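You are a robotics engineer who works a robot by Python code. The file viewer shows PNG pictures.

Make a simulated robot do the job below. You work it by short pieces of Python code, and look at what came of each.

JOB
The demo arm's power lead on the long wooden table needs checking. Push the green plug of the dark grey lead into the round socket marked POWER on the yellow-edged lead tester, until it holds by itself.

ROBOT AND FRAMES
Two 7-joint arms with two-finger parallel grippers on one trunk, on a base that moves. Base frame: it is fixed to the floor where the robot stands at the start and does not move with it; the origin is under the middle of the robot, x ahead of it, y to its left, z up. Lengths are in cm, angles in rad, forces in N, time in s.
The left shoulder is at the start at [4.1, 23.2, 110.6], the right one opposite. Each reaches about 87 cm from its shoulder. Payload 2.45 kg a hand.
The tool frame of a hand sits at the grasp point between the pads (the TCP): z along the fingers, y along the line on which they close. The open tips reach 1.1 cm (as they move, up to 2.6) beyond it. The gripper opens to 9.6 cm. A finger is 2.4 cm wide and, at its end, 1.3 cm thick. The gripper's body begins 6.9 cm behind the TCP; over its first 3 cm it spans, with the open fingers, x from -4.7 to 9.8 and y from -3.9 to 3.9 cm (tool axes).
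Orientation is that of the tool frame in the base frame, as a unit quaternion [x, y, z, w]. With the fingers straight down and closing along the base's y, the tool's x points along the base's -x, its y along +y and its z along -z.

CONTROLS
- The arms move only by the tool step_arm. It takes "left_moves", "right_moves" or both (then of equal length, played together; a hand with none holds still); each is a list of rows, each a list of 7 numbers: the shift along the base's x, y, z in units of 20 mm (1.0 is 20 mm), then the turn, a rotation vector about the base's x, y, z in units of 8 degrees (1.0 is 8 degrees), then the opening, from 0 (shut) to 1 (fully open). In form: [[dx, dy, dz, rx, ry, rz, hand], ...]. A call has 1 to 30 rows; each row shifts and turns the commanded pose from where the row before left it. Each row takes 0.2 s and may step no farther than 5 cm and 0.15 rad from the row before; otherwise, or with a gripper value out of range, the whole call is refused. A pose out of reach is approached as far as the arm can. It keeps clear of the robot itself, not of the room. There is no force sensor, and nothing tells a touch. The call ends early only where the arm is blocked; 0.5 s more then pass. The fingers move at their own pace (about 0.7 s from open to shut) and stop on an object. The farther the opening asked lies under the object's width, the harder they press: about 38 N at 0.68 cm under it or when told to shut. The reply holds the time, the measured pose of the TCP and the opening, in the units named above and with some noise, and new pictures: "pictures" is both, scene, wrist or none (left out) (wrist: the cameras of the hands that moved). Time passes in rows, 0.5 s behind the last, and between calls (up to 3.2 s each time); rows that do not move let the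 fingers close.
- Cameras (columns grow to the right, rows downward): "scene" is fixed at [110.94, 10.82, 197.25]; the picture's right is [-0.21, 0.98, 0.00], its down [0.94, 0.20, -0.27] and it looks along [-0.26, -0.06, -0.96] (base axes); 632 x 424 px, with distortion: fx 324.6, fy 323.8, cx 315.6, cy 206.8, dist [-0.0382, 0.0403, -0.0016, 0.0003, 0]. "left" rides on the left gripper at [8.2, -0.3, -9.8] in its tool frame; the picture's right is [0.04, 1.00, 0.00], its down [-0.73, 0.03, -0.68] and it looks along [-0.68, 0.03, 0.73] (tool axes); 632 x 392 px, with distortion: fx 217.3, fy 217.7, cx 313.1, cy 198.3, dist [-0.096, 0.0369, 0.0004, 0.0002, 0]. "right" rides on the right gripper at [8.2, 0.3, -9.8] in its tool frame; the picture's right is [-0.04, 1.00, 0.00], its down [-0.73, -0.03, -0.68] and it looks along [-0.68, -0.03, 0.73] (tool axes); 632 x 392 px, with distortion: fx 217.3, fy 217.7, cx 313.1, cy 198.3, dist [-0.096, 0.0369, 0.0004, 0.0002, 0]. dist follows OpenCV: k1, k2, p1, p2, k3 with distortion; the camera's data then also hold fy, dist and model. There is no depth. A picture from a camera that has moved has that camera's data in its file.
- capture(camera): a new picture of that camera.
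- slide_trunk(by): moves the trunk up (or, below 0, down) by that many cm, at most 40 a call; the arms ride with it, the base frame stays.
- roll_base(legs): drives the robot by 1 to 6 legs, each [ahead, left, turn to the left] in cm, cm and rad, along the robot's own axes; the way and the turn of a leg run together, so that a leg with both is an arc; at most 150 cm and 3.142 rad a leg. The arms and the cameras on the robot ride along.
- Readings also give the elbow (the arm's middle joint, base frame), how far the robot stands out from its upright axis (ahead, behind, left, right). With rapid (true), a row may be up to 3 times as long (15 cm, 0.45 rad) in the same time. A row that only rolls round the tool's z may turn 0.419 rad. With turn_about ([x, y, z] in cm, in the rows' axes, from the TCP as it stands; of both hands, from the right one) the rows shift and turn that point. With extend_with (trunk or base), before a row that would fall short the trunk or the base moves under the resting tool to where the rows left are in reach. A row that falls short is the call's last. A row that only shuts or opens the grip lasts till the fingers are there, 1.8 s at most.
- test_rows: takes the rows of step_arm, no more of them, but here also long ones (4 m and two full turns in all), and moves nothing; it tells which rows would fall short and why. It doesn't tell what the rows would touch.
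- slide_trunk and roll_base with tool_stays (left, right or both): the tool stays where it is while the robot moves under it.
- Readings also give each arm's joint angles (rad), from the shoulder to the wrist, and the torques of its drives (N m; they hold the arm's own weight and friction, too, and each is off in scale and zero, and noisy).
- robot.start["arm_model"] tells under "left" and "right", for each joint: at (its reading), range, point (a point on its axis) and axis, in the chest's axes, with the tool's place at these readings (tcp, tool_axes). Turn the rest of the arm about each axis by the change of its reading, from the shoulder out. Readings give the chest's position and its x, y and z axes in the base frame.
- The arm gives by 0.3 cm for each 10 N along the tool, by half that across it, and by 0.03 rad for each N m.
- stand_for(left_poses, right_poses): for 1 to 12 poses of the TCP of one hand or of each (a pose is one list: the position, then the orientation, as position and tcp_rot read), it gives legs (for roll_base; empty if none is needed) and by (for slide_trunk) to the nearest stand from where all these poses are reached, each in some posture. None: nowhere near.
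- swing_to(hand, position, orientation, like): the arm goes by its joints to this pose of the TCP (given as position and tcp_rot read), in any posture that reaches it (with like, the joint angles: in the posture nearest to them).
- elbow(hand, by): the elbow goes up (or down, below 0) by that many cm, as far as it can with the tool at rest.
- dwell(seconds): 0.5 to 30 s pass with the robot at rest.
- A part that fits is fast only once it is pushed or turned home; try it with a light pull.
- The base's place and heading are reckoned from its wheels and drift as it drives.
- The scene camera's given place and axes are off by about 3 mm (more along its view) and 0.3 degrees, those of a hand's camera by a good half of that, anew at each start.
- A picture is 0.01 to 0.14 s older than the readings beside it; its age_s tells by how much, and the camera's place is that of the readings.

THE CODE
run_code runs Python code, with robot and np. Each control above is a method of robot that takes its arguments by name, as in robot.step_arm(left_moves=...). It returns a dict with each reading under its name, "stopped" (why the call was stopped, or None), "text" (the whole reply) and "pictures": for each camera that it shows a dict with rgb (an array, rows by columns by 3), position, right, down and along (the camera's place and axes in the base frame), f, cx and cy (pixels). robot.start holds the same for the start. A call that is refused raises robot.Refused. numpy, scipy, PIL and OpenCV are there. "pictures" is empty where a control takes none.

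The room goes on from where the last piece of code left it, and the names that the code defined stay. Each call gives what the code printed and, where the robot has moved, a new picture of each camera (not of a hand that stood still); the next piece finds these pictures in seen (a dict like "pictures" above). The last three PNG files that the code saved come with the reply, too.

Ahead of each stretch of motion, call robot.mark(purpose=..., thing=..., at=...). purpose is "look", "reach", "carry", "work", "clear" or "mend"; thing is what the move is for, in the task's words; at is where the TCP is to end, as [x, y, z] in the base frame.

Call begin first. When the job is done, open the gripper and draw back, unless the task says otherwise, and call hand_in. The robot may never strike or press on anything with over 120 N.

Request:
begin()

```text
The code runs in /workdir/runs/start0.
time: 0.0
left_position: [41.27, 36.97, 106.2]
left_tcp_rot: [-0.001, 1.0, 0.0, -0.001]
left_grip_width: 9.61
left_joint angles: [1.749, 1.215, -1.155, 1.941, 1.785, -2.012, 0.78]
left_joint torques: [13.86, -0.69, 7.36, -1.16, 0.13, -0.01, -0.05]
left_elbow: [18.53, 54.39, 112.71]
right_position: [31.31, -0.85, 108.2]
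right_tcp_rot: [0.0, 1.0, -0.001, 0.0]
right_grip_width: 9.62
right_joint angles: [1.745, 0.237, -1.042, 2.059, -1.229, 2.009, -1.223]
right_joint torques: [15.73, 2.01, 8.25, -0.98, -0.04, 0.11, 0.17]
right_elbow: [37.87, -28.93, 114.45]
trunk travel left (down, up): [-27.5, 29.2]
robot x, y, heading: [0.19, -0.13, 0.0]
stands out: [46.6, 30.6, 62.1, 35.8]
chest position: [2.5, 0.21, 110.69]
chest axes: [[0.9947, -0.0002, -0.1025], [0.0, 1.0, -0.0023], [0.1025, 0.0023, 0.9947]]
at 0 s; pictures: scene, right, left
```

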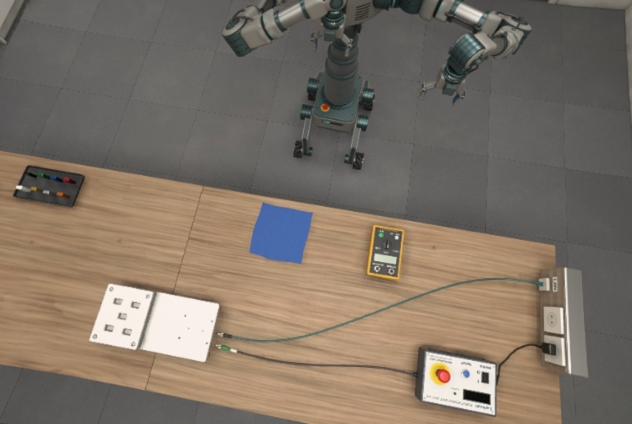

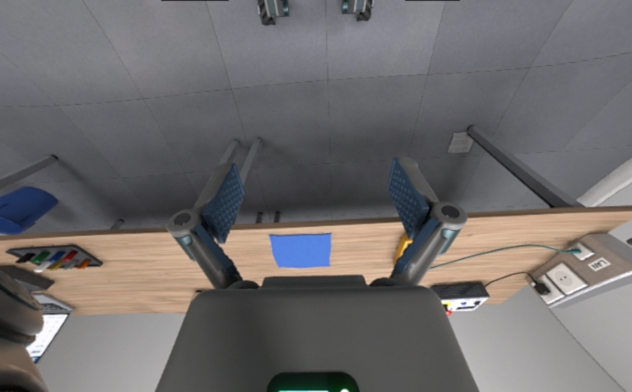

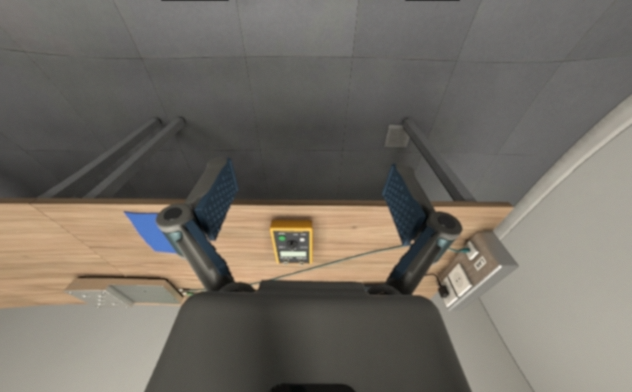

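```python
import cv2, json
from PIL import Image
S=robot.start
print(S.keys())
for k,v in S['pictures'].items():
    print(k,{a:b for a,b in v.items() if a!='rgb'})
print(S['arm_model'])
def crop(p,x0,y0,x1,y1,s,name):
    im=p['rgb'] if isinstance(p,dict) else p
    c=cv2.resize(np.ascontiguousarray(im[y0:y1,x0:x1]),None,fx=s,fy=s,interpolation=cv2.INTER_CUBIC)
    Image.fromarray(c).save(name)
sc=S['pictures']['scene']
crop(sc,340,205,440,305,9,'a.png')
crop(sc,180,300,300,380,9,'b.png')
crop(sc,0,140,632,424,2.5,'c.png')
```

```text
dict_keys(['stopped', 'text', 'time', 'left_position', 'left_tcp_rot', 'left_grip_width', 'left_joint angles', 'left_joint torques', 'left_elbow', 'right_position', 'right_tcp_rot', 'right_grip_width', 'right_joint angles', 'right_joint torques', 'right_elbow', 'trunk travel left (down, up)', 'robot x, y, heading', 'stands out', 'chest position', 'chest axes', 'pictures', 'arm_model'])
scene {'position': array([110.94,  10.82, 197.25]), 'right': array([-0.2072,  0.9783,  0.    ]), 'down': array([ 0.9422,  0.1995, -0.2691]), 'along': array([-0.2632, -0.0557, -0.9631]), 'f': 324.6, 'cx': 315.6, 'cy': 206.8, 'fy': 323.8, 'dist': array([-0.0382,  0.0403, -0.0016,  0.0003,  0.    ]), 'model': 'radial', 'age_s': 0.046}
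right {'position': array([ 23.28,  -0.55, 118.06]), 'right': array([ 0.0418,  0.9992, -0.0018]), 'down': array([ 0.7329, -0.0295,  0.6797]), 'along': array([ 0.679 , -0.0298, -0.7335]), 'f': 217.3, 'cx': 313.1, 'cy': 198.3, 'fy': 217.7, 'dist': array([-0.096 ,  0.0369,  0.0004,  0.0002,  0.    ]), 'model': 'radial', 'age_s': 0.043}
left {'position': array([ 32.99,  36.43, 115.97]), 'right': array([-0.041 ,  0.9992, -0.001 ]), 'down': array([0.7344, 0.0308, 0.6781]), 'along': array([ 0.6775,  0.0271, -0.735 ]), 'f': 217.3, 'cx': 313.1, 'cy': 198.3, 'fy': 217.7, 'dist': array([-0.096 ,  0.0369,  0.0004,  0.0002,  0.    ]), 'model': 'radial', 'age_s': 0.013}
{'left': {'at': [1.74865, 1.21423, -1.15523, 1.94081, 1.78565, -2.01254, 0.78016], 'range': [[-1.15192, 2.96706], [-0.40143, 2.56563], [-2.56563, 2.56563], [0.03491, 2.51327], [-2.86234, 2.86234], [-2.00713, 2.00713], [-3.00197, 3.00197]], 'point': [[1.55, 15.89, 0.13], [1.55, 22.99, 0.15], [5.08, 32.63, 0.82], [15.67, 54.17, 4.06], [23.51, 50.01, 9.82], [36.31, 36.28, 20.39], [36.89, 36.3, 14.92]], 'axis': [[0.0002, -1.0, -0.0023], [-0.1807, -0.0023, 0.9835], [-0.343, -0.9371, -0.0652], [0.5374, -0.1389, -0.8318], [-0.5942, 0.6375, -0.4904], [-0.6992, -0.7108, -0.0767], [-0.1053, -0.0038, 0.9944]], 'slides': [False, False, False, False, False, False, False], 'tcp': [38.49, 36.36, -0.16], 'tool_axes': [[-0.9944, 0.0, -0.1053], [-0.0004, 1.0, 0.0037], [0.1053, 0.0038, -0.9944]]}, 'right': {'at': [1.74498, 0.23736, -1.04214, 2.05931, -1.22801, 2.00887, -1.22313], 'range': [[-1.15192, 2.96706], [-0.40143, 2.56563], [-2.56563, 2.56563], [0.03491, 2.51327], [-2.86234, 2.86234], [-2.00713, 2.00713], [-3.00197, 3.00197]], 'point': [[1.56, -16.39, 0.06], [1.56, -23.49, 0.04], [11.41, -25.92, 1.81], [34.73, -29.02, 7.56], [33.89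, -19.83, 12.75], [26.32, -1.51, 21.18], [26.9, -1.5, 15.71]], 'axis': [[0.0002, -1.0, -0.0023], [0.1772, 0.0023, -0.9842], [0.9566, -0.2353, 0.1717], [-0.2696, -0.4922, 0.8277], [-0.3516, 0.8505, 0.3912], [-0.9349, -0.3402, -0.1008], [0.1062, 0.0026, -0.9943]], 'slides': [False, False, False, False, False, False, False], 'tcp': [28.51, -1.46, 0.63], 'tool_axes': [[-0.9943, 0.0006, -0.1062], [0.0003, 1.0, 0.0027], [0.1062, 0.0026, -0.9943]]}}
at 0 s; pictures: a.png, b.png, c.png
```

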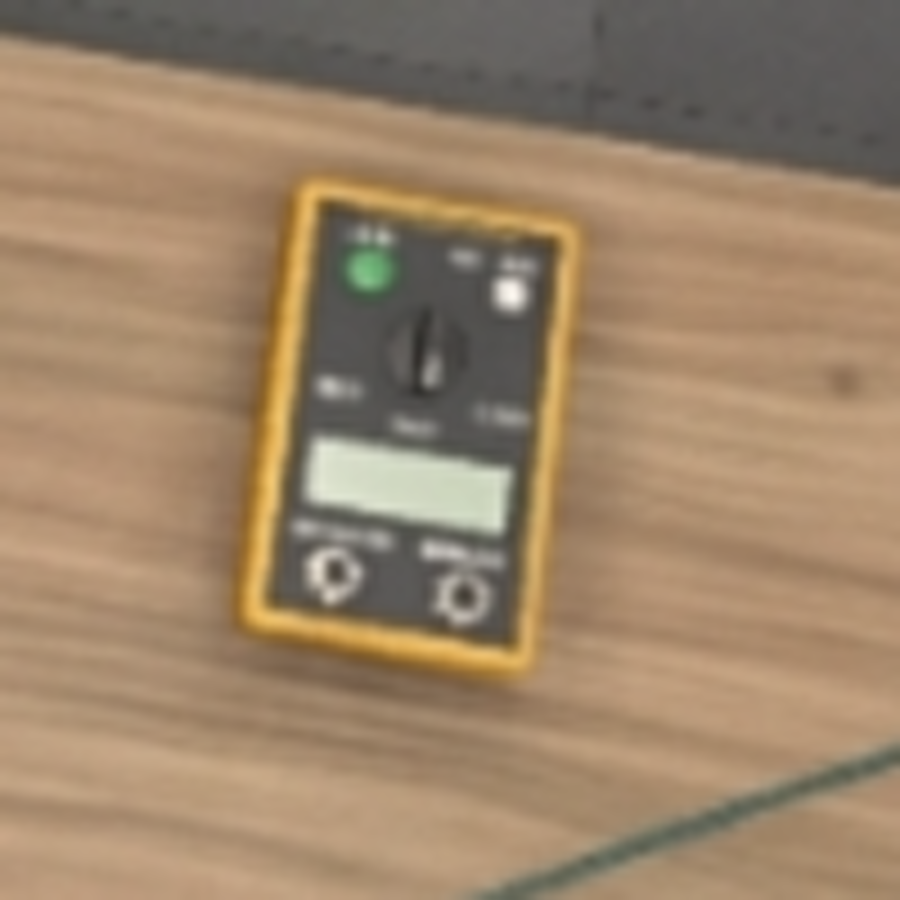

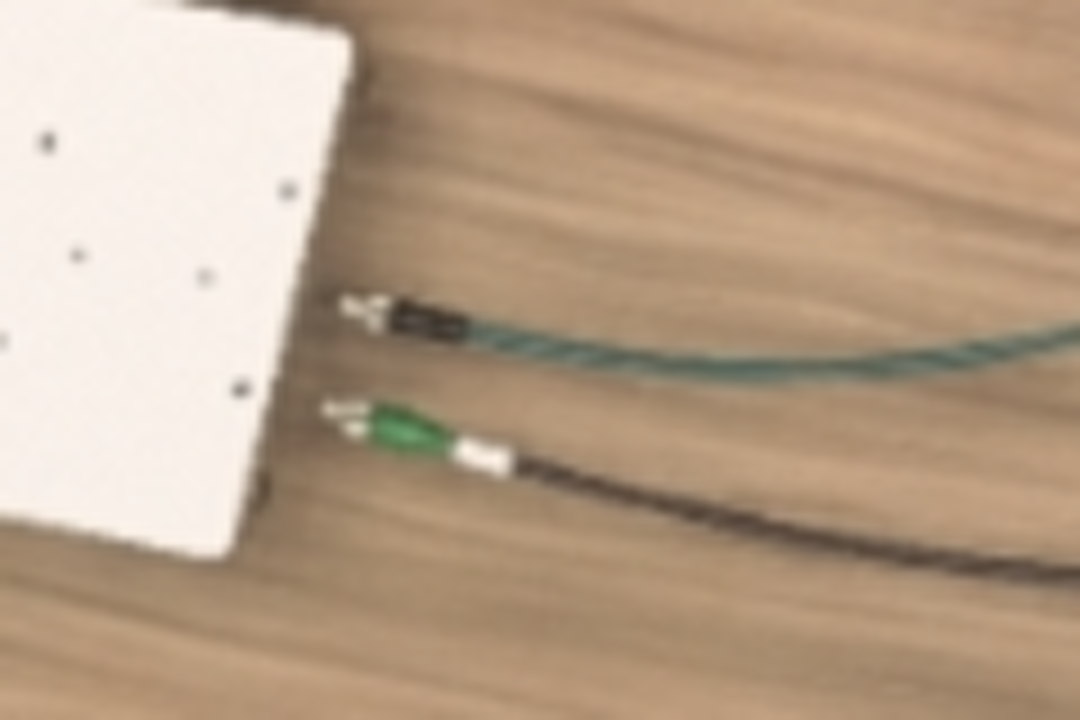

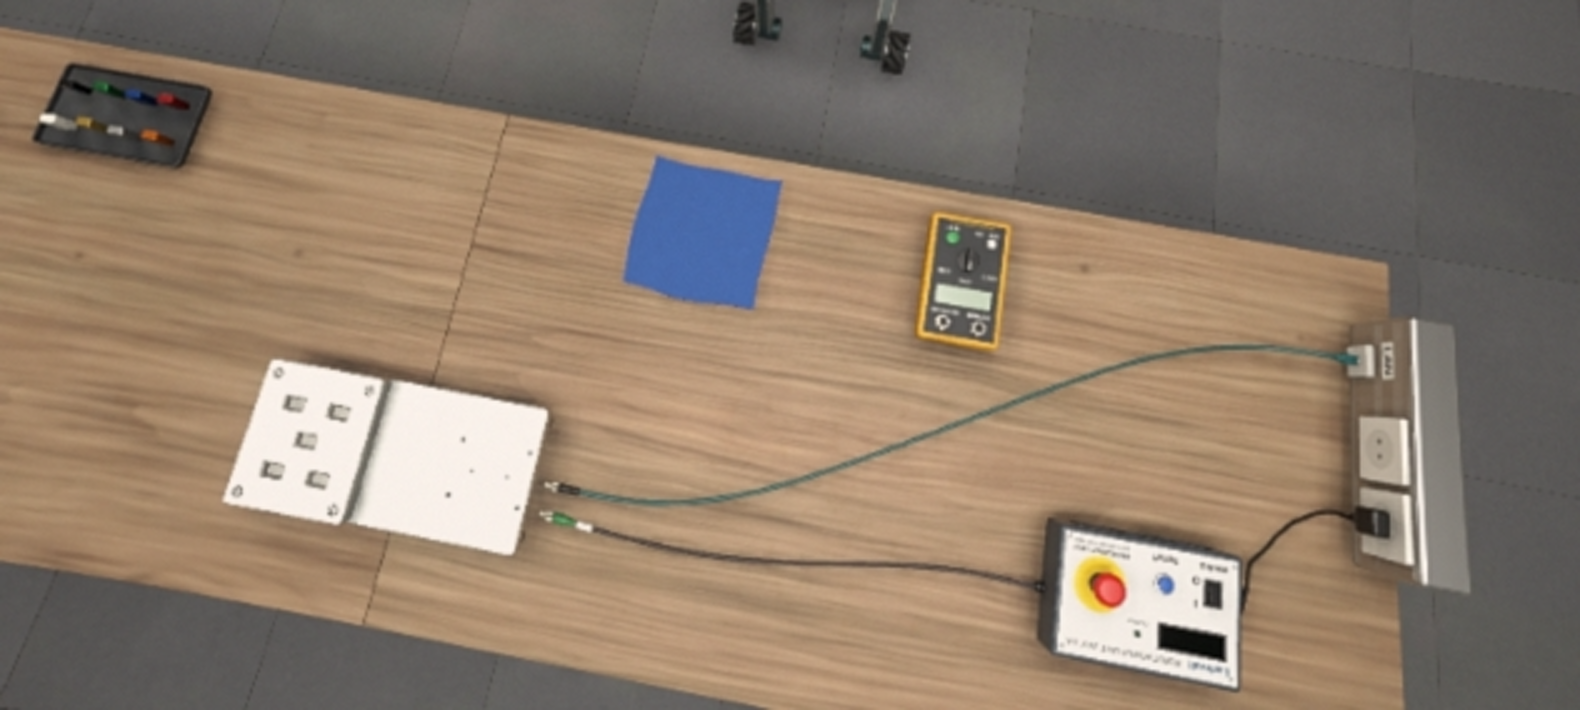

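```python
from scipy.spatial.transform import Rotation as Rot
def Kd(p):
    return np.array([[p['f'],0,p['cx']],[0,p.get('fy',p['f']),p['cy']],[0,0,1.]]),np.array(p['dist'],float)
def Rc(p): return np.array([p['right'],p['down'],p['along']]).T
def ray(p,u,v):
    K,d=Kd(p)
    x=cv2.undistortPointsIter(np.array([[[u,v]]],float),K,d,None,None,(3,100,1e-10))[0,0]
    r=Rc(p)@np.array([x[0],x[1],1.]); return np.array(p['position'],float),r/np.linalg.norm(r)
def onz(p,u,v,z):
    o,r=ray(p,u,v); return o+r*(z-o[2])/r[2]
def proj(p,X):
    K,d=Kd(p); X=np.atleast_2d(np.array(X,float))
    c=(X-p['position'])@Rc(p)
    return cv2.projectPoints(c,np.zeros(3),np.zeros(3),K,d)[0][:,0]
def tri(obs):
    A=np.zeros((3,3));b=np.zeros(3);rs=[]
    for p,u,v in obs:
        o,r=ray(p,u,v);M=np.eye(3)-np.outer(r,r);A+=M;b+=M@o;rs.append((o,M))
    X=np.linalg.solve(A,b)
    return X,[float(np.linalg.norm(M@(X-o))) for o,M in rs]
np.set_printoptions(precision=3,suppress=True)
L0=S['pictures']['left'];R0=S['pictures']['right']
crop(R0,250,210,350,290,10,'a.png')
crop(L0,240,200,340,290,10,'b.png')
crop(sc,235,190,335,280,10,'c.png')
```

```text
at 0 s; pictures: a.png, b.png, c.png
```

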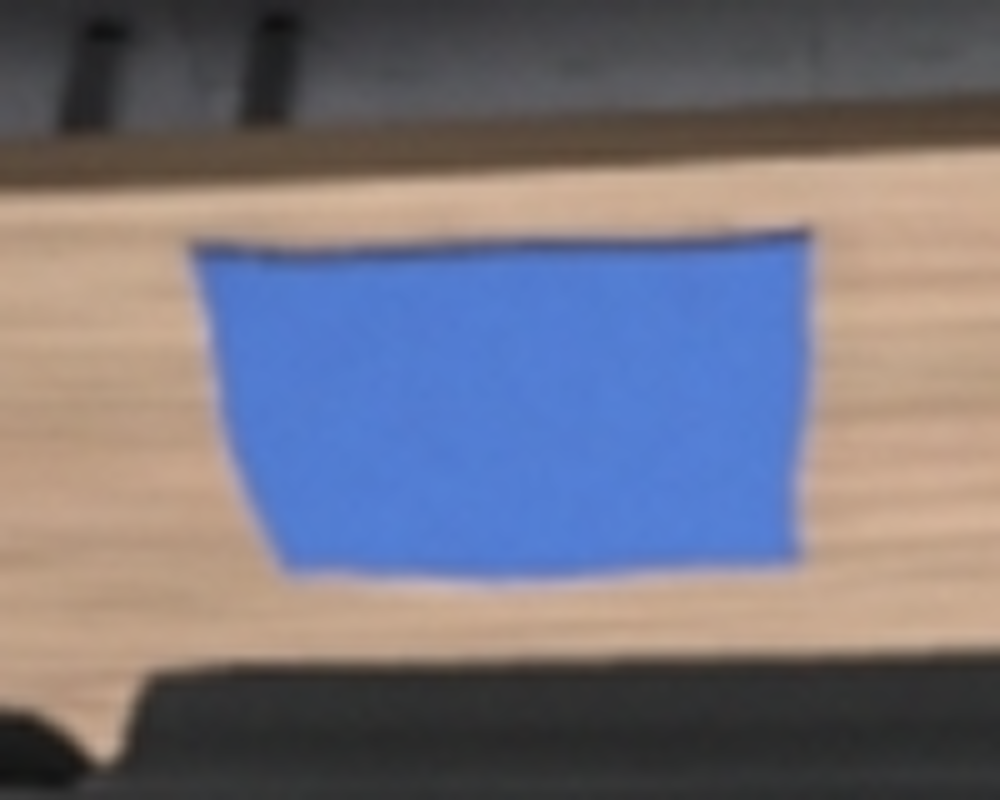

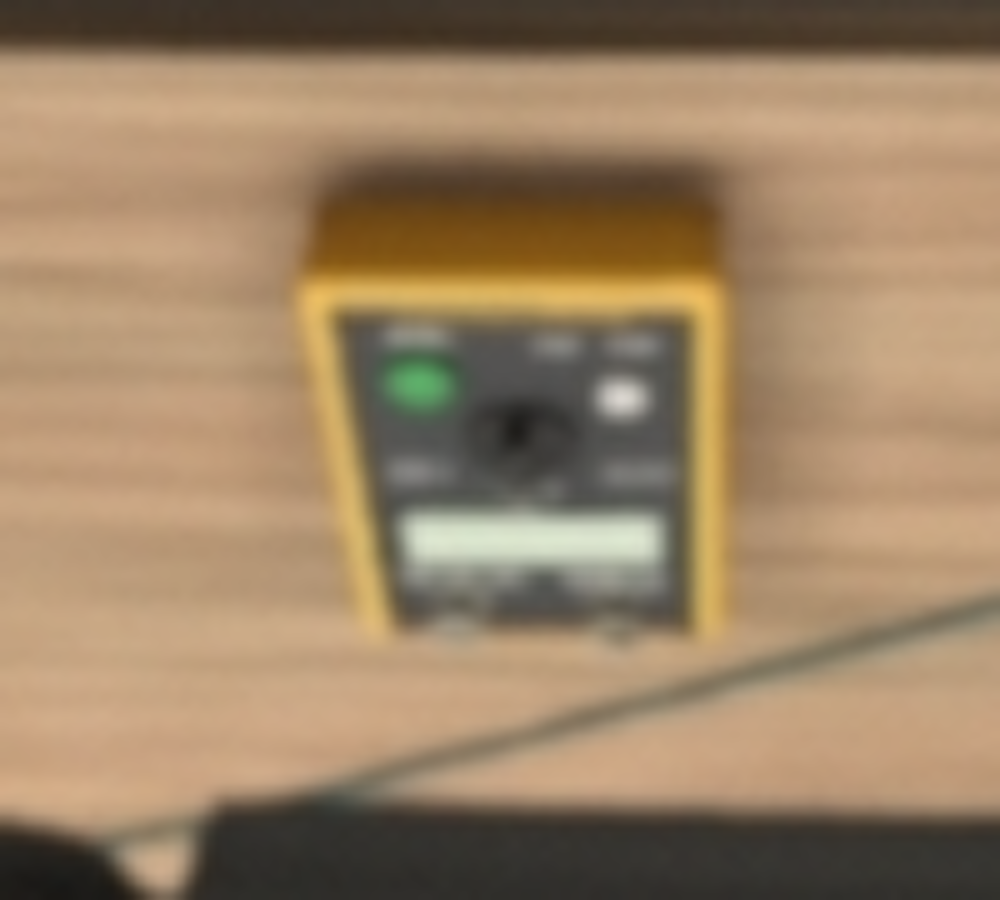

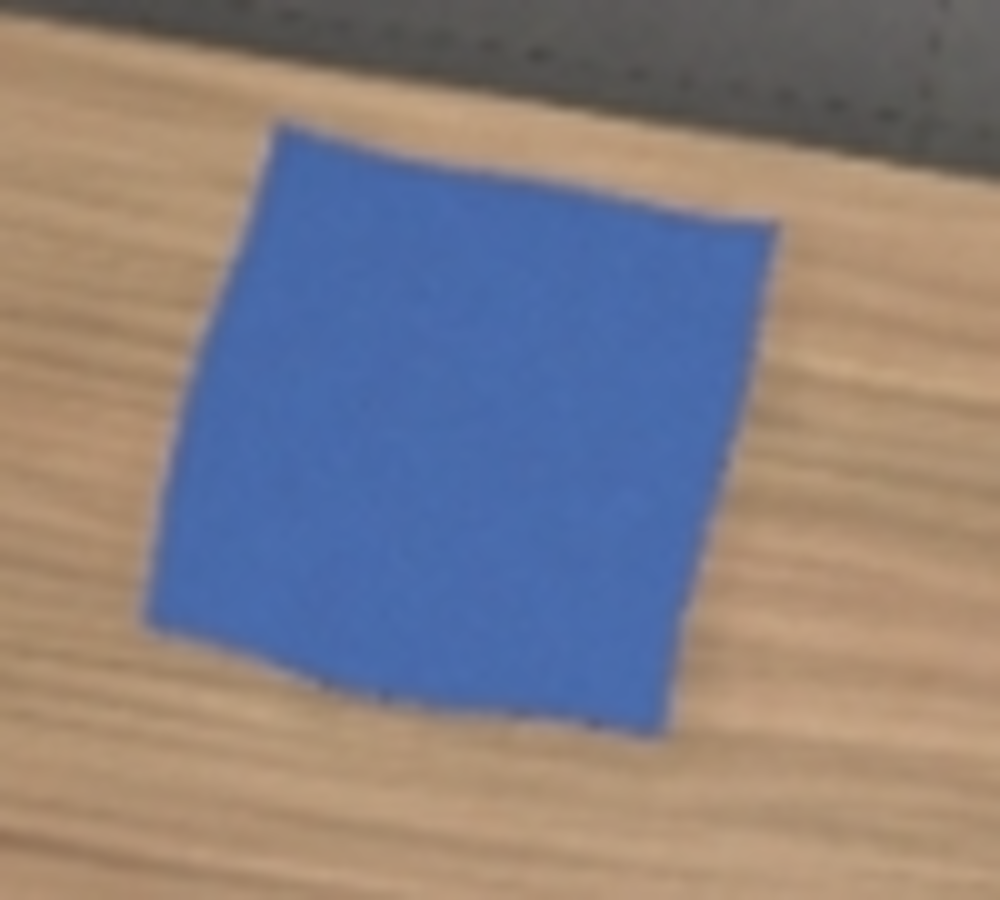

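```python
def px(x0,y0,s,a,b): return (x0+(a+.5)/s-.5,y0+(b+.5)/s-.5)
for (a,b),(c,d) in [((190,245),(277,122)),((812,235),(779,224)),((803,563),(664,738)),((285,574),(144,625))]:
    print(tri([(R0,*px(250,210,10,a,b)),(sc,*px(235,190,10,c,d))]))
print('tester')
for (a,b),(c,d) in [((419,385),(371,271)),((622,397),(510,294)),((402,514),(314,436)),((664,514),(511,466)),((662,565),(503,534)),((408,565),(304,502)),((458,622),(333,573)),((617,626),(463,597)),((298,280),(298,175)),((728,280),(585,218))]:
    print(tri([(L0,*px(240,200,10,a,b)),(sc,*px(340,205,9,c,d))]))
```

```text
(array([ 79.562, -17.567,  73.896]), [0.11263282416827598, 0.11263282416827798])
(array([79.593,  2.836, 74.052]), [0.08577819876530117, 0.0857781987653005])
(array([100.111,   2.803,  74.167]), [0.09367247568969019, 0.09367247568968894])
(array([100.058, -17.521,  74.264]), [0.17473535871651436, 0.17473535871651738])
tester
(array([83.875, 29.66 , 78.088]), [0.2901086540115514, 0.2901086540115553])
(array([83.747, 35.447, 78.385]), [0.22973875395483312, 0.2297387539548443])
(array([91.078, 28.577, 77.676]), [0.22226981915919772, 0.2222698191591915])
(array([90.666, 36.711, 77.673]), [0.1839661795538116, 0.1839661795538134])
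(array([93.48 , 36.737, 77.737]), [0.22403947088049078, 0.2240394708805012])
(array([93.838, 28.597, 77.767]), [0.2257398018275226, 0.22573980182753822])
(array([96.483, 30.124, 78.208]), [0.24126828187169488, 0.24126828187170496])
(array([96.378, 35.366, 78.269]), [0.2669553580815782, 0.26695535808158305])
(array([80.276, 26.28 , 77.267]), [0.14983831129794084, 0.14983831129794034])
(array([79.661, 38.307, 77.34 ]), [0.21307475411023283, 0.2130747541102486])
at 0 s; pictures: none, as the robot has not moved
```

```python
for n,(a,b) in dict(tip=(325,408),nut=(352,417),g0=(372,422),g1=(452,446),lab1=(512,461),c1=(800,530),c2=(1075,575),btip=(343,303),b0=(392,315),b1=(468,331),bc=(760,372)).items():
    print(n,onz(sc,*px(180,300,9,a,b),74.6))
for n,(a,b),z in [('plate1',(548,408),76),('plate2',(514,555),76),('cable_end',(1042,586),77),('cab',(900,566),74.3),('cab',(760,561),74.3),('edge1',(508,115),74),('edge2',(1387,264),74),('far',(365,625),74),('box1',(1062,520),82),('box2',(1052,655),82),('box3',(1242,556),82),('tealc',(930,432),74.3),('tealc',(1050,385),74.3),('tealc',(800,478),74.3),('tealc',(1230,347),74.3)]:
    print(n,onz(sc,*px(0,140,2.5,a,b),z))
ims=[robot.capture(camera='scene') for i in range(12)]
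print(ims[0].keys())
```

```text
tip [134.485 -20.301  74.6  ]
nut [134.578 -19.169  74.6  ]
g0 [134.588 -18.348  74.6  ]
g1 [134.77  -15.035  74.6  ]
lab1 [134.801 -12.59   74.6  ]
c1 [134.856  -0.969  74.6  ]
c2 [134.2     9.832  74.6  ]
btip [130.583 -20.705  74.6  ]
b0 [130.602 -18.678  74.6  ]
b1 [130.539 -15.571  74.6  ]
bc [129.576  -3.908  74.6  ]
plate1 [120.321 -22.815  76.   ]
plate2 [140.204 -21.91   76.   ]
cable_end [128.82   49.568  77.   ]
cab [130.723  30.709  74.3  ]
cab [134.122  11.48   74.3  ]
edge1 [ 78.038 -42.601  74.   ]
edge2 [73.415 96.799 74.   ]
far [153.445 -39.858  74.   ]
box1 [119.563  49.523  82.   ]
box2 [135.808  50.221  82.   ]
box3 [119.107  73.17   82.   ]
tealc [112.14   31.843  74.3  ]
tealc [101.997  48.075  74.3  ]
tealc [122.199  14.699  74.3  ]
tealc [91.049 73.816 74.3  ]
dict_keys(['stopped', 'text', 'taken', 'pictures'])
at 0 s; pictures: none, as the robot has not moved
```

```python
def avg(cam,n=10):
    ps=[robot.capture(camera=cam)['pictures'][cam] for i in range(n)]
    p=dict(ps[-1]); 
    p['rgbf']=np.mean([q['rgb'].astype(float) for q in ps],0)
    p['rgb']=np.clip(p['rgbf']+.5,0,255).astype(np.uint8)
    for k in ['position','right','down','along']: p[k]=np.mean([q[k] for q in ps],0)
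    return p
scA=avg('scene',20)
def crop2(p,x0,y0,x1,y1,s,name,rot=0,gam=1.0):
    im=p['rgbf'] if 'rgbf' in p else p['rgb'].astype(float)
    c=cv2.resize(np.ascontiguousarray(im[y0:y1,x0:x1]).astype(np.float32),None,fx=s,fy=s,interpolation=cv2.INTER_LANCZOS4)
    c=(np.clip(c,0,255)/255)**gam*255
    c=np.rot90(c,rot)
    Image.fromarray(c.astype(np.uint8)).save(name)
crop2(scA,364,250,408,286,22,'a.png',2)
crop2(scA,208,326,252,360,22,'b.png')
crop2(scA,405,335,515,424,9,'c.png',2)
```

```text
at 0 s; pictures: a.png, b.png, c.png
```

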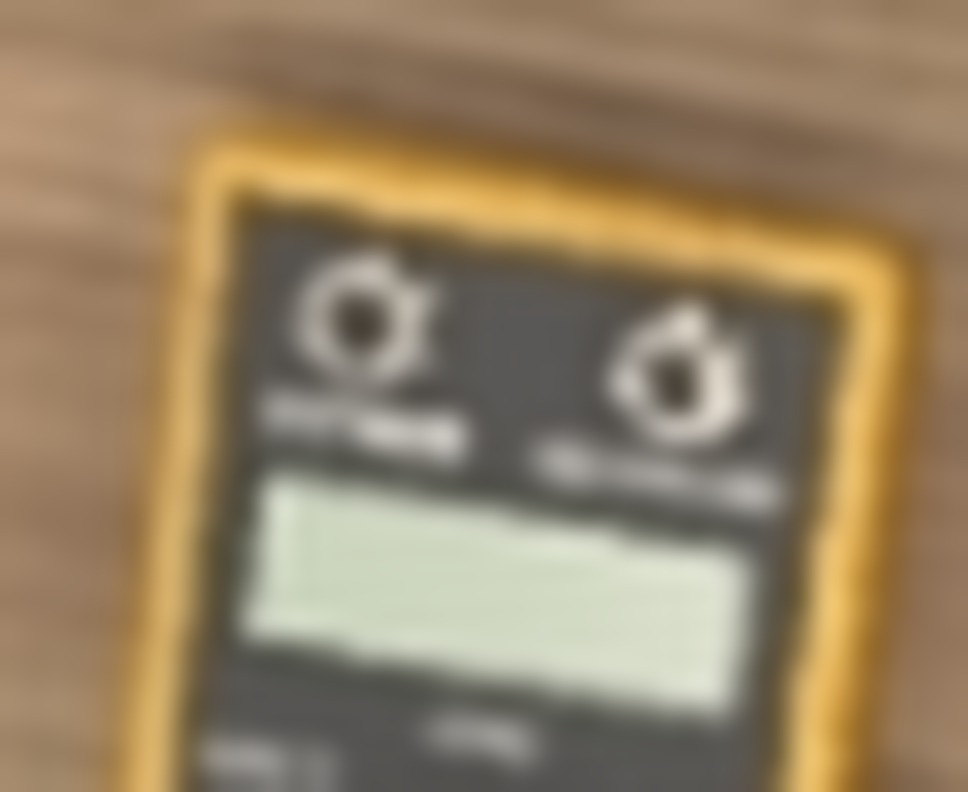

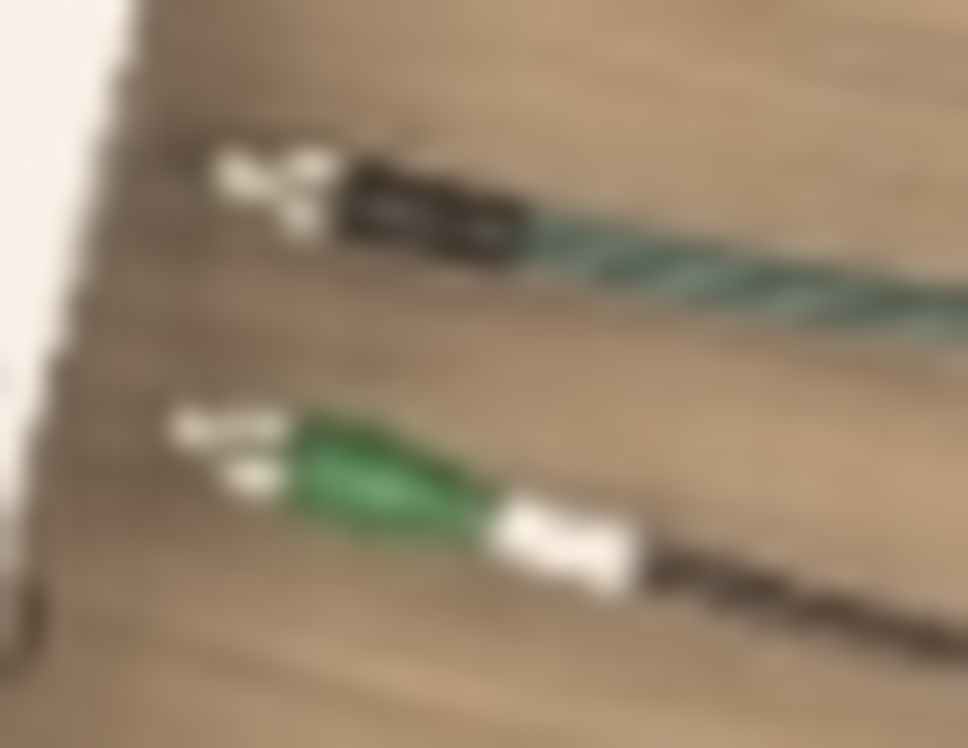

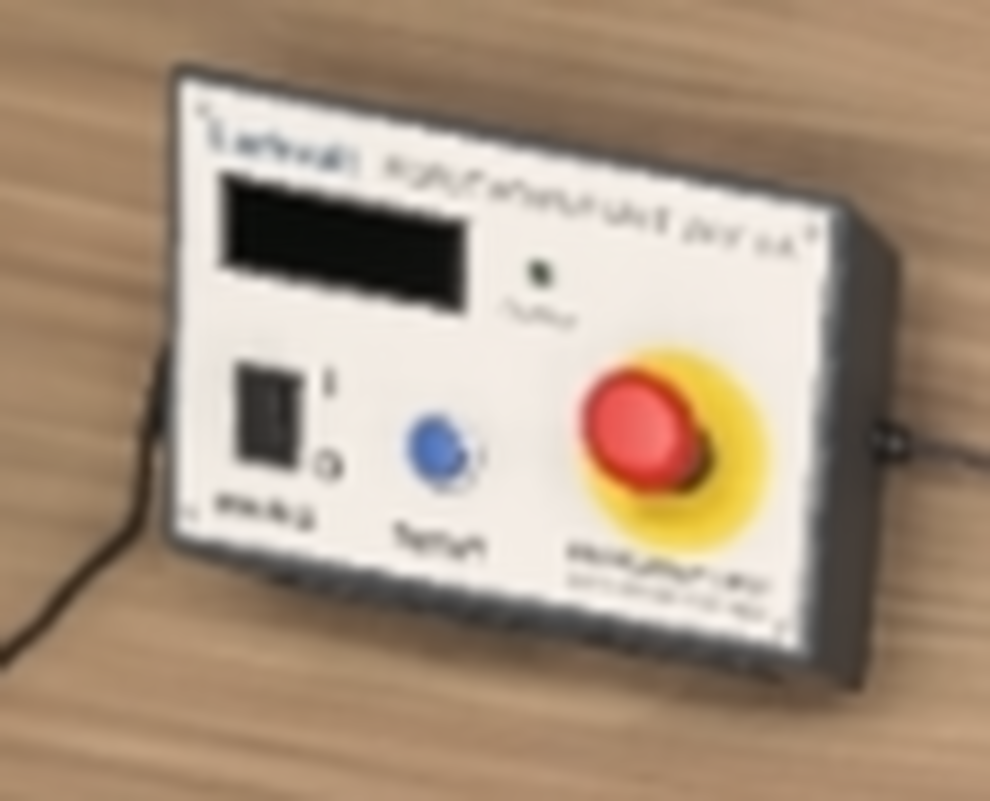

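```python
LA=avg('left',10);RA=avg('right',10)
crop2(RA,150,130,290,310,6,'a.png',0,0.7)
crop2(RA,370,130,510,310,6,'b.png',0,0.7)
crop2(scA,200,0,560,190,4,'c.png',0,0.7)
```

```text
at 0 s; pictures: a.png, b.png, c.png
```

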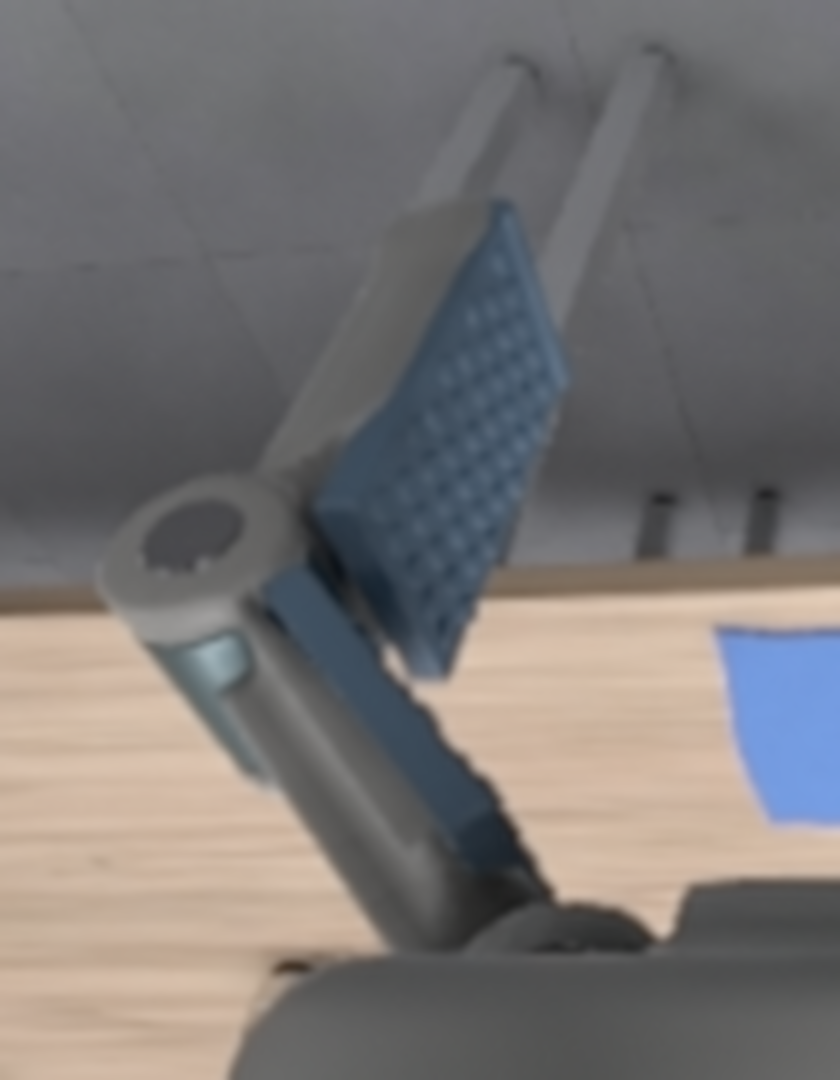

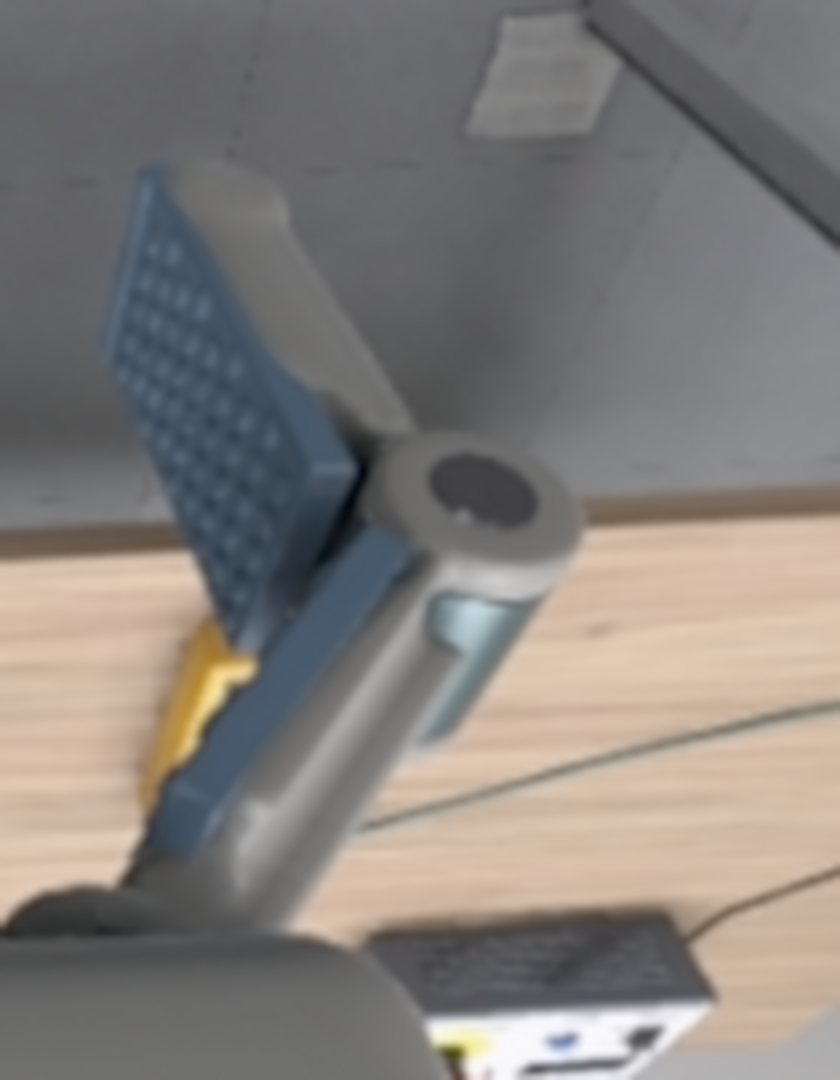

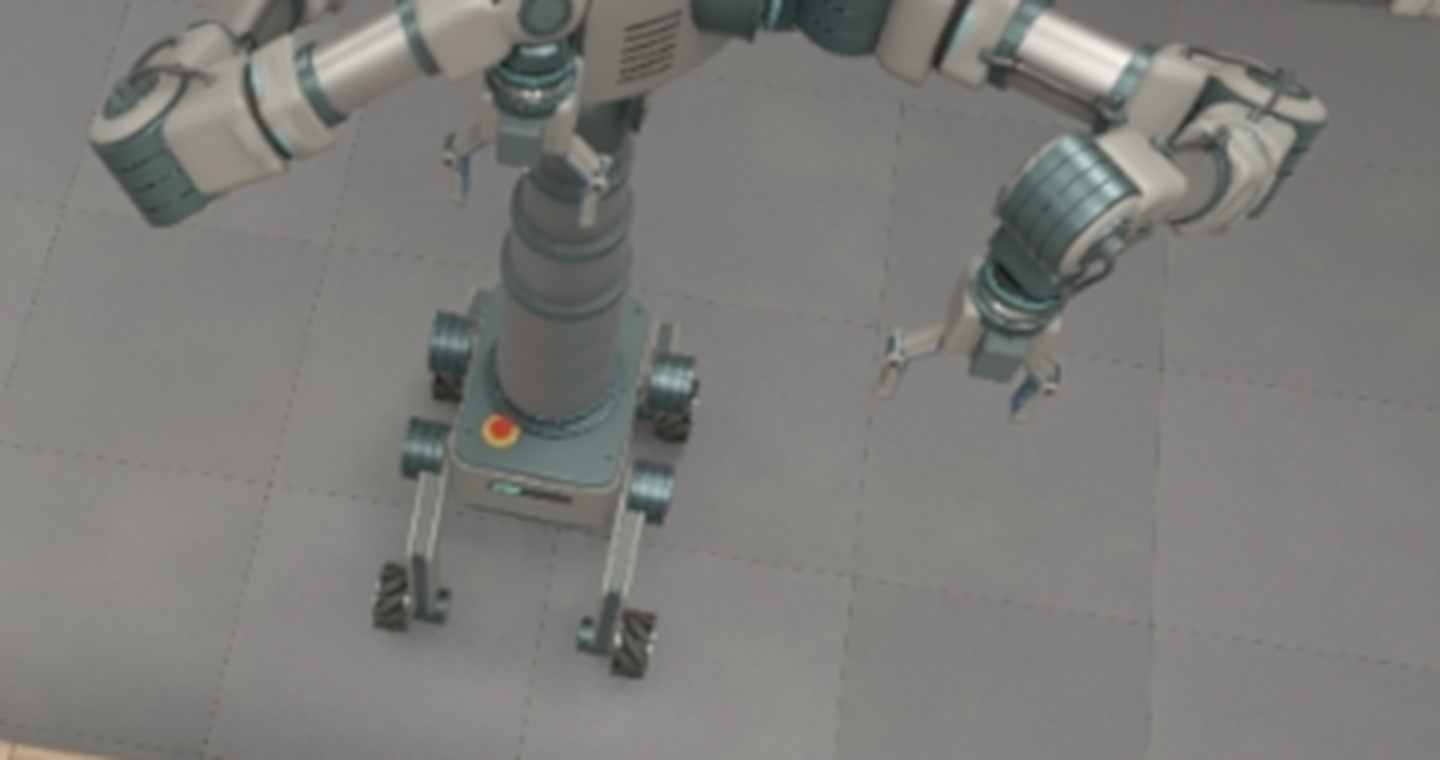

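```python
def toolcam(p,pos,quat):
    R=Rot.from_quat(quat).as_matrix()
    q=dict(p); q['position']=R.T@(np.array(p['position'])-pos)
    for k in ['right','down','along']: q[k]=R.T@np.array(p[k])
    return q
def onplane(p,u,v,ax,val):
    o,r=ray(p,u,v); return o+r*(val-o[ax])/r[ax]
tR=toolcam(R0,np.array(S['right_position']),S['right_tcp_rot'])
tL=toolcam(L0,np.array(S['left_position']),S['left_tcp_rot'])
for t in (tR,tL): print({k:t[k] for k in ['position','right','down','along']})
for a,b in [(510,203),(570,378),(447,675),(350,505)]: print(onplane(tR,*px(150,130,6,a,b),1,-4.8))
for a,b in [(143,170),(103,350),(232,645),(318,470)]: print(onplane(tR,*px(370,130,6,a,b),1,4.8))
print('legs',onz(RA,*px(150,130,6,518,62),0),onz(RA,*px(150,130,6,655,52),0),onz(RA,470,128,0))
print('wheels',onz(sc,*px(200,0,4,390,630),5),onz(sc,*px(200,0,4,630,678),5))
def Rtool(z,x):
    z=np.array(z,float);z/=np.linalg.norm(z);x=np.array(x,float);x-=z*(x@z);x/=np.linalg.norm(x)
    return np.array([x,np.cross(z,x),z]).T
def Q(R): return Rot.from_matrix(R).as_quat()
s=np.sqrt(.5)
Rg=Rtool([0,-s,-s],[0,-s,s])
def Rins(yaw,al=45):
    a=np.radians(al);h=np.array([np.cos(np.radians(yaw)),np.sin(np.radians(yaw)),0])
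    return Rtool(h*np.cos(a)+np.array([0,0,-np.sin(a)]),[0,0,-1])
pg=[134.6,-15,76.5]
for hand in ['left','right']:
  print(hand,'grasp',robot.stand_for(**{hand+'_poses':[pg+list(Q(Rg))]}))
  for yaw in [0,90,180,-90]:
    r=robot.stand_for(**{hand+'_poses':[pg+list(Q(Rg)),[96.4,35.4,83]+list(Q(Rins(yaw)))]})
    print(hand,yaw,r)
```

```text
{'position': array([ 8.03 ,  0.28 , -9.861]), 'right': array([-0.042,  0.999, -0.   ]), 'down': array([-0.733, -0.031, -0.68 ]), 'along': array([-0.679, -0.028,  0.734])}
{'position': array([ 8.301, -0.523, -9.753]), 'right': array([0.039, 0.999, 0.001]), 'down': array([-0.733,  0.029, -0.68 ]), 'along': array([-0.679,  0.026,  0.734])}
[ 0.935 -4.8    1.142]
[-1.469 -4.8    1.188]
[-1.094 -4.8   -3.18 ]
[ 1.147 -4.8   -3.239]
[0.898 4.8   1.181]
[-1.395  4.8    1.117]
[-1.074  4.8   -3.177]
[ 1.199  4.8   -3.317]
legs [ 82.853 -49.823   0.   ] [ 82.558 -35.703   0.   ] [79.722 89.723  0.   ]
wheels [ 28.355 -18.802   5.   ] [28.539 20.374  5.   ]
left grasp {'stopped': None, 'text': 'legs: [[67.5, -15.0, 0.0], [0.0, 0.0, -0.524]]\nby: -10.0', 'legs': [[67.5, -15.0, 0.0], [0.0, 0.0, -0.524]], 'by': -10.0, 'pictures': {}}
left 0 {'stopped': None, 'text': 'legs: [[67.5, -15.0, 0.0], [0.0, 0.0, -0.524]]\nby: -10.0', 'legs': [[67.5, -15.0, 0.0], [0.0, 0.0, -0.524]], 'by': -10.0, 'pictures': {}}
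left 90 {'stopped': None, 'text': 'legs: [[60.0, -15.0, 0.0], [0.0, 0.0, -1.047]]\nby: -10.0', 'legs': [[60.0, -15.0, 0.0], [0.0, 0.0, -1.047]], 'by': -10.0, 'pictures': {}}
left 180 {'stopped': None, 'text': 'legs: [[67.5, -15.0, 0.0], [0.0, 0.0, -0.524]]\nby: -10.0', 'legs': [[67.5, -15.0, 0.0], [0.0, 0.0, -0.524]], 'by': -10.0, 'pictures': {}}
left -90 {'stopped': None, 'text': 'legs: [[67.5, -15.0, 0.0], [0.0, 0.0, -0.524]]\nby: -10.0', 'legs': [[67.5, -15.0, 0.0], [0.0, 0.0, -0.524]], 'by': -10.0, 'pictures': {}}
right grasp {'stopped': None, 'text': 'legs: [[67.5, 0.0, 0.0], [0.0, 0.0, 0.524]]\nby: -10.0', 'legs': [[67.5, 0.0, 0.0], [0.0, 0.0, 0.524]], 'by': -10.0, 'pictures': {}}
right 0 {'stopped': None, 'text': 'legs: [[67.5, 0.0, 0.0], [0.0, 0.0, 0.524]]\nby: -10.0', 'legs': [[67.5, 0.0, 0.0], [0.0, 0.0, 0.524]], 'by': -10.0, 'pictures': {}}
right 90 {'stopped': None, 'text': 'legs: [[67.5, 0.0, 0.0], [0.0, 0.0, 0.524]]\nby: -10.0', 'legs': [[67.5, 0.0, 0.0], [0.0, 0.0, 0.524]], 'by': -10.0, 'pictures': {}}
right 180 {'stopped': None, 'text': 'legs: [[60.0, 0.0, 0.0], [0.0, 0.0, 1.047]]\nby: -10.0', 'legs': [[60.0, 0.0, 0.0], [0.0, 0.0, 1.047]], 'by': -10.0, 'pictures': {}}
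right -90 {'stopped': None, 'text': 'legs: [[60.0, 7.5, 0.0], [0.0, 0.0, 1.047]]\nby: -10.0', 'legs': [[60.0, 7.5, 0.0], [0.0, 0.0, 1.047]], 'by': -10.0, 'pictures': {}}
at 0 s; pictures: scene
```

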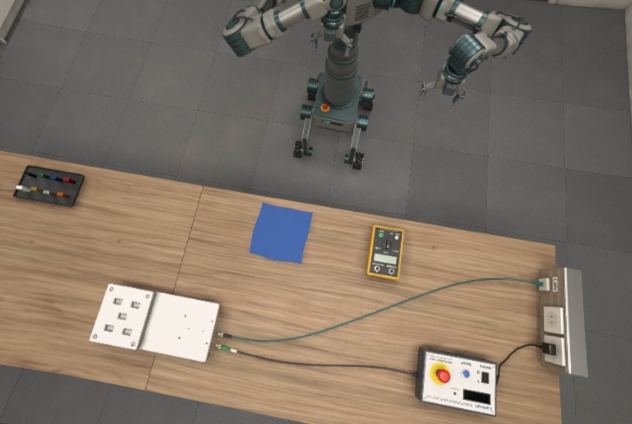

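```python
from scipy.optimize import least_squares
AM=S['arm_model']
def fk(hand,q,full=False):
    m=AM[hand];R=np.eye(3);t=np.zeros(3);pts=[]
    for i in range(7):
        a=np.array(m['axis'][i]);a=a/np.linalg.norm(a);p=np.array(m['point'][i])
        pts.append(R@p+t)
        Ri=Rot.from_rotvec(a*(q[i]-m['at'][i])).as_matrix()
        t=t+R@(p-Ri@p);R=R@Ri
    P=R@np.array(m['tcp'])+t;T=R@np.array(m['tool_axes']).T
    return (P,T,np.array(pts)) if full else (P,T)
C0=np.array(S['chest axes']).T;c0=np.array(S['chest position'])-np.array([0.19,-0.13,0])
def Rz(a): return Rot.from_rotvec([0,0,a]).as_matrix()
def chest(b,dz=0):
    R=Rz(b[2]);return np.array([b[0],b[1],dz])+R@c0,R@C0
def fkw(hand,q,ch):
    P,T,pts=fk(hand,q,True);return ch[0]+ch[1]@P,ch[1]@T,ch[0]+pts@ch[1].T
def ik(hand,P,R,ch,q0,w=0.3):
    lo,hi=np.array(AM[hand]['range']).T
    def f(q):
        p,T,_=fkw(hand,q,ch)
        return np.r_[p-P,20*Rot.from_matrix(T@R.T).as_rotvec(),w*(q-q0)]
    r=least_squares(f,np.clip(q0,lo+.031,hi-.031),bounds=(lo+.03,hi-.03),max_nfev=60)
    return r.x,np.linalg.norm(r.fun[:6])
def path(hand,q0,ch,poses,n=8):
    q=np.array(q0);out=[]
    P0,R0_,_=fkw(hand,q,ch)
    for P,R in poses:
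        rv=Rot.from_matrix(R@R0_.T).as_rotvec();worst=0
        for k in range(1,n+1):
            q,e=ik(hand,P0+(np.array(P)-P0)*k/n,Rot.from_rotvec(rv*k/n).as_matrix()@R0_,ch,q);worst=max(worst,e)
        out.append((q.copy(),worst,fkw(hand,q,ch)[2][3]));P0=np.array(P,float);R0_=R
    return out
print(fkw('right',S['right_joint angles'],chest([.19,-.13,0]))[:2])
def Rgr(al): 
    a=np.radians(al);return Rtool([0,-np.sin(a),-np.cos(a)],[0,0,1])
for b in [(60,10,.785),(60,20,.785),(62,15,.6),(58,15,1.0),(60,5,1.0)]:
  for dz in [0,-10]:
    ch=chest(b,dz)
    o=path('right',S['right_joint angles'],ch,[([134.6,-12,86],Rgr(50)),([134.6,-15.5,76.7],Rgr(50)),([130,-10,90],Rgr(40)),([96.4,33.4,88],Rins(90,50)),([96.4,33.4,81.5],Rins(90,50))])
    print(b,dz)
    for i in (1,4): print('   ',o[i][0],round(max(o[i][1],o[i-1][1]),2),o[i][2])
```

```text
(array([ 30.94 ,  -1.238, 108.404]), array([[-1.   ,  0.001,  0.005],
       [ 0.001,  1.   ,  0.001],
       [-0.005,  0.001, -1.   ]]))
(60, 10, 0.785) 0
    [ 1.756  1.142 -2.536  1.503 -2.108  1.513 -2.972] 13.65 [111.971 -13.909 109.492]
    [ 1.657  0.876 -2.042  2.312 -2.561  0.773 -2.063] 9.94 [113.511  -4.074 108.946]
(60, 10, 0.785) -10
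    [ 1.999  1.206 -2.536  1.614 -2.058  1.778 -2.972] 15.93 [111.176 -16.05  102.734]
    [ 0.971  0.836 -0.918  2.404 -2.188  1.361 -2.594] 11.48 [110.224  -6.249  86.08 ]
(60, 20, 0.785) 0
    [ 1.658  1.284 -2.536  1.442 -2.296  1.42  -2.972] 15.9 [110.035  -8.587 107.987]
    [ 1.312  1.256 -1.761  2.483 -2.495  0.751 -2.419] 13.42 [110.287  -7.319 105.381]
(60, 20, 0.785) -10
    [ 1.897  1.341 -2.536  1.534 -2.264  1.716 -2.972] 19.07 [109.386 -10.072 100.328]
    [ 0.797  1.168 -0.724  2.483 -1.871  1.178 -2.803] 16.08 [109.052  -7.246  90.377]
(62, 15, 0.6) 0
    [ 1.753  0.988 -2.536  1.501 -2.139  1.477 -2.972] 13.87 [110.803 -13.228 109.828]
    [ 1.592  0.782 -1.981  2.338 -2.528  0.785 -2.175] 10.29 [112.379  -5.506 107.385]
(62, 15, 0.6) -10
    [ 1.978  1.042 -2.536  1.625 -2.074  1.702 -2.972] 16.06 [109.915 -15.128 103.952]
    [ 0.86   0.644 -0.829  2.432 -2.195  1.499 -2.737] 12.15 [106.513  -5.39   81.208]
(58, 15, 1.0) 0
    [ 1.602  1.455 -2.536  1.424 -2.269  1.407 -2.972] 16.31 [111.056  -7.955 107.747]
    [ 0.508  1.379 -0.918  2.483 -2.474  0.816 -2.467] 7.9 [110.366  -7.806 103.192]
(58, 15, 1.0) -10
    [ 1.842  1.511 -2.536  1.478 -2.274  1.741 -2.972] 20.34 [110.559  -9.212  98.809]
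    [ 1.88   1.463 -1.909  2.483 -1.873  0.855 -2.642] 19.29 [111.593  -6.97  101.005]
(60, 5, 1.0) 0
    [ 1.757  1.352 -2.536  1.538 -2.086  1.576 -2.972] 13.18 [114.478 -14.328 108.927]
    [ 1.786  0.973 -2.203  2.339 -2.659  0.792 -1.851] 9.43 [115.85   -0.841 111.31 ]
(60, 5, 1.0) -10
    [ 2.029  1.426 -2.536  1.623 -2.054  1.904 -2.972] 16.47 [113.779 -16.498 100.621]
    [ 0.715  0.842 -0.605  2.433 -2.265  1.504 -2.594] 12.66 [110.793  -4.007  82.375]
at 0 s; pictures: none, as the robot has not moved
```

```python
def RgrB(al): 
    a=np.radians(al);return Rtool([0,-np.sin(a),-np.cos(a)],[0,1,0])
for hand,bs in [('left',[(60,-5,-.785),(60,10,-.785),(62,0,-.55),(58,5,-1.0),(58,15,-1.2)]),('right',[(60,10,.785),(62,0,.55)])]:
 for nm,Rg_,pg_ in [('A',Rgr(50),[134.6,-15.5,76.7]),('B',RgrB(20),[134.6,-16.5,76.9])]:
  for b in bs:
    ch=chest(b,0)
    o=path(hand,S[hand+'_joint angles'],ch,[(np.array(pg_)+[0,3,9],Rg_),(pg_,Rg_)],n=12)
    print(hand,nm,b,o[1][0],round(o[0][1],2),round(o[1][1],2),o[1][2])
```

```text
left A (60, -5, -0.785) [ 1.076  1.098 -1.292  1.084  2.376 -0.779  1.789] 0.0 0.0 [110.902  18.416 101.113]
left A (60, 10, -0.785) [ 1.168  0.704 -1.176  0.757  2.091 -0.819  1.95 ] 0.0 0.0 [111.162  20.224  98.199]
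left A (62, 0, -0.55) [ 1.181  0.596 -1.183  0.796  2.051 -0.901  1.896] 0.0 0.0 [109.374  18.179  97.577]
left A (58, 5, -1.0) [ 1.066  1.188 -1.343  1.042  2.497 -0.689  1.793] 0.0 0.0 [112.712  19.836 102.354]
left A (58, 15, -1.2) [ 1.067  1.272 -1.42   1.024  2.632 -0.593  1.794] 0.0 0.0 [114.856  21.212 103.649]
left B (60, -5, -0.785) [ 1.242  0.947 -1.274  1.061  1.626 -1.142 -0.766] 0.0 0.0 [112.397  12.613 102.151]
left B (60, 10, -0.785) [ 1.391  0.385 -1.221  0.322  1.546 -1.184 -0.947] 0.0 0.01 [109.019   8.462 102.569]
left B (62, 0, -0.55) [ 1.359  0.374 -1.257  0.594  1.52  -1.21  -0.892] 0.0 0.0 [109.664   9.678 101.422]
left B (58, 5, -1.0) [ 1.239  1.016 -1.281  0.949  1.672 -1.107 -0.735] 0.0 0.0 [113.262  13.267 102.833]
left B (58, 15, -1.2) [ 1.234  1.077 -1.299  0.854  1.72  -1.073 -0.694] 0.0 0.0 [114.335  14.06  103.423]
right A (60, 10, 0.785) [ 1.756  1.142 -2.536  1.503 -2.108  1.513 -2.972] 13.68 13.56 [111.971 -13.91  109.492]
right A (62, 0, 0.55) [ 1.797  0.638 -2.536  1.436 -1.866  1.459 -2.972] 12.52 12.43 [111.811 -18.964 111.792]
right B (60, 10, 0.785) [ 1.252  1.435 -1.533  1.219 -1.791  1.396 -0.935] 0.0 0.0 [107.833 -22.42  107.616]
right B (62, 0, 0.55) [ 1.353  0.916 -1.472  1.094 -1.93   1.585 -0.813] 0.0 0.0 [109.619 -27.733 103.656]
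at 0 s; pictures: none, as the robot has not moved
```

```python
def leg(cur,tgt):
    d=Rz(-cur[2])[:2,:2]@(np.array(tgt[:2],float)-cur[:2]);th=tgt[2]-cur[2]
    if abs(th)<1e-4: return [float(d[0]),float(d[1]),0.0]
    V=np.array([[np.sin(th),-(1-np.cos(th))],[1-np.cos(th),np.sin(th)]])/th
    a=np.linalg.solve(V,d);return [float(a[0]),float(a[1]),float(th)]
robot.mark(purpose='reach',thing='green plug of the dark grey lead',at=[134.6,-15.5,76.7])
lg=leg(np.array(S['robot x, y, heading']),[42,1,-0.2]);print(lg)
r=robot.roll_base(legs=[lg]);print(r['text'])
L1=avg('left',10);R1=avg('right',10)
print(proj(L1,[96.4,33,78]),proj(R1,[96.4,33,78]))
u,v=proj(L1,[90,33,78])[0].astype(int)
crop2(L1,u-60,v-60,u+60,v+60,8,'a.png',2)
u,v=proj(R1,[90,33,78])[0].astype(int)
crop2(R1,u-60,v-60,min(632,u+60),v+60,8,'b.png',2)
```

```text
[41.55754033364687, 5.307230819828295, -0.2]
time: 2.9
left_position: [89.26, 29.11, 106.18]
left_tcp_rot: [0.102, 0.995, 0.0, -0.002]
left_grip_width: 9.61
left_joint angles: [1.749, 1.215, -1.155, 1.939, 1.787, -2.014, 0.78]
left_joint torques: [13.54, -0.86, 7.48, -1.21, 0.15, -0.1, -0.07]
left_elbow: [70.32, 50.93, 112.93]
right_position: [72.06, -5.96, 108.15]
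right_tcp_rot: [0.101, 0.995, -0.002, -0.001]
right_grip_width: 9.62
right_joint angles: [1.745, 0.237, -1.042, 2.058, -1.227, 2.011, -1.223]
right_joint torques: [16.26, 1.69, 7.71, -1.39, -0.07, 0.11, 0.16]
right_elbow: [72.66, -34.51, 114.63]
trunk travel left (down, up): [-27.5, 29.2]
robot x, y, heading: [41.35, 1.14, -0.203]
stands out: [46.7, 31.3, 62.1, 35.8]
chest position: [43.93, 1.06, 110.58]
chest axes: [[0.9744, -0.1999, -0.1032], [0.2007, 0.9797, -0.0023], [0.1016, -0.0185, 0.9947]]
[[341.549 113.806]] [[514.228 150.568]]
at 3 s; pictures: scene, right, left, a.png, b.png
```

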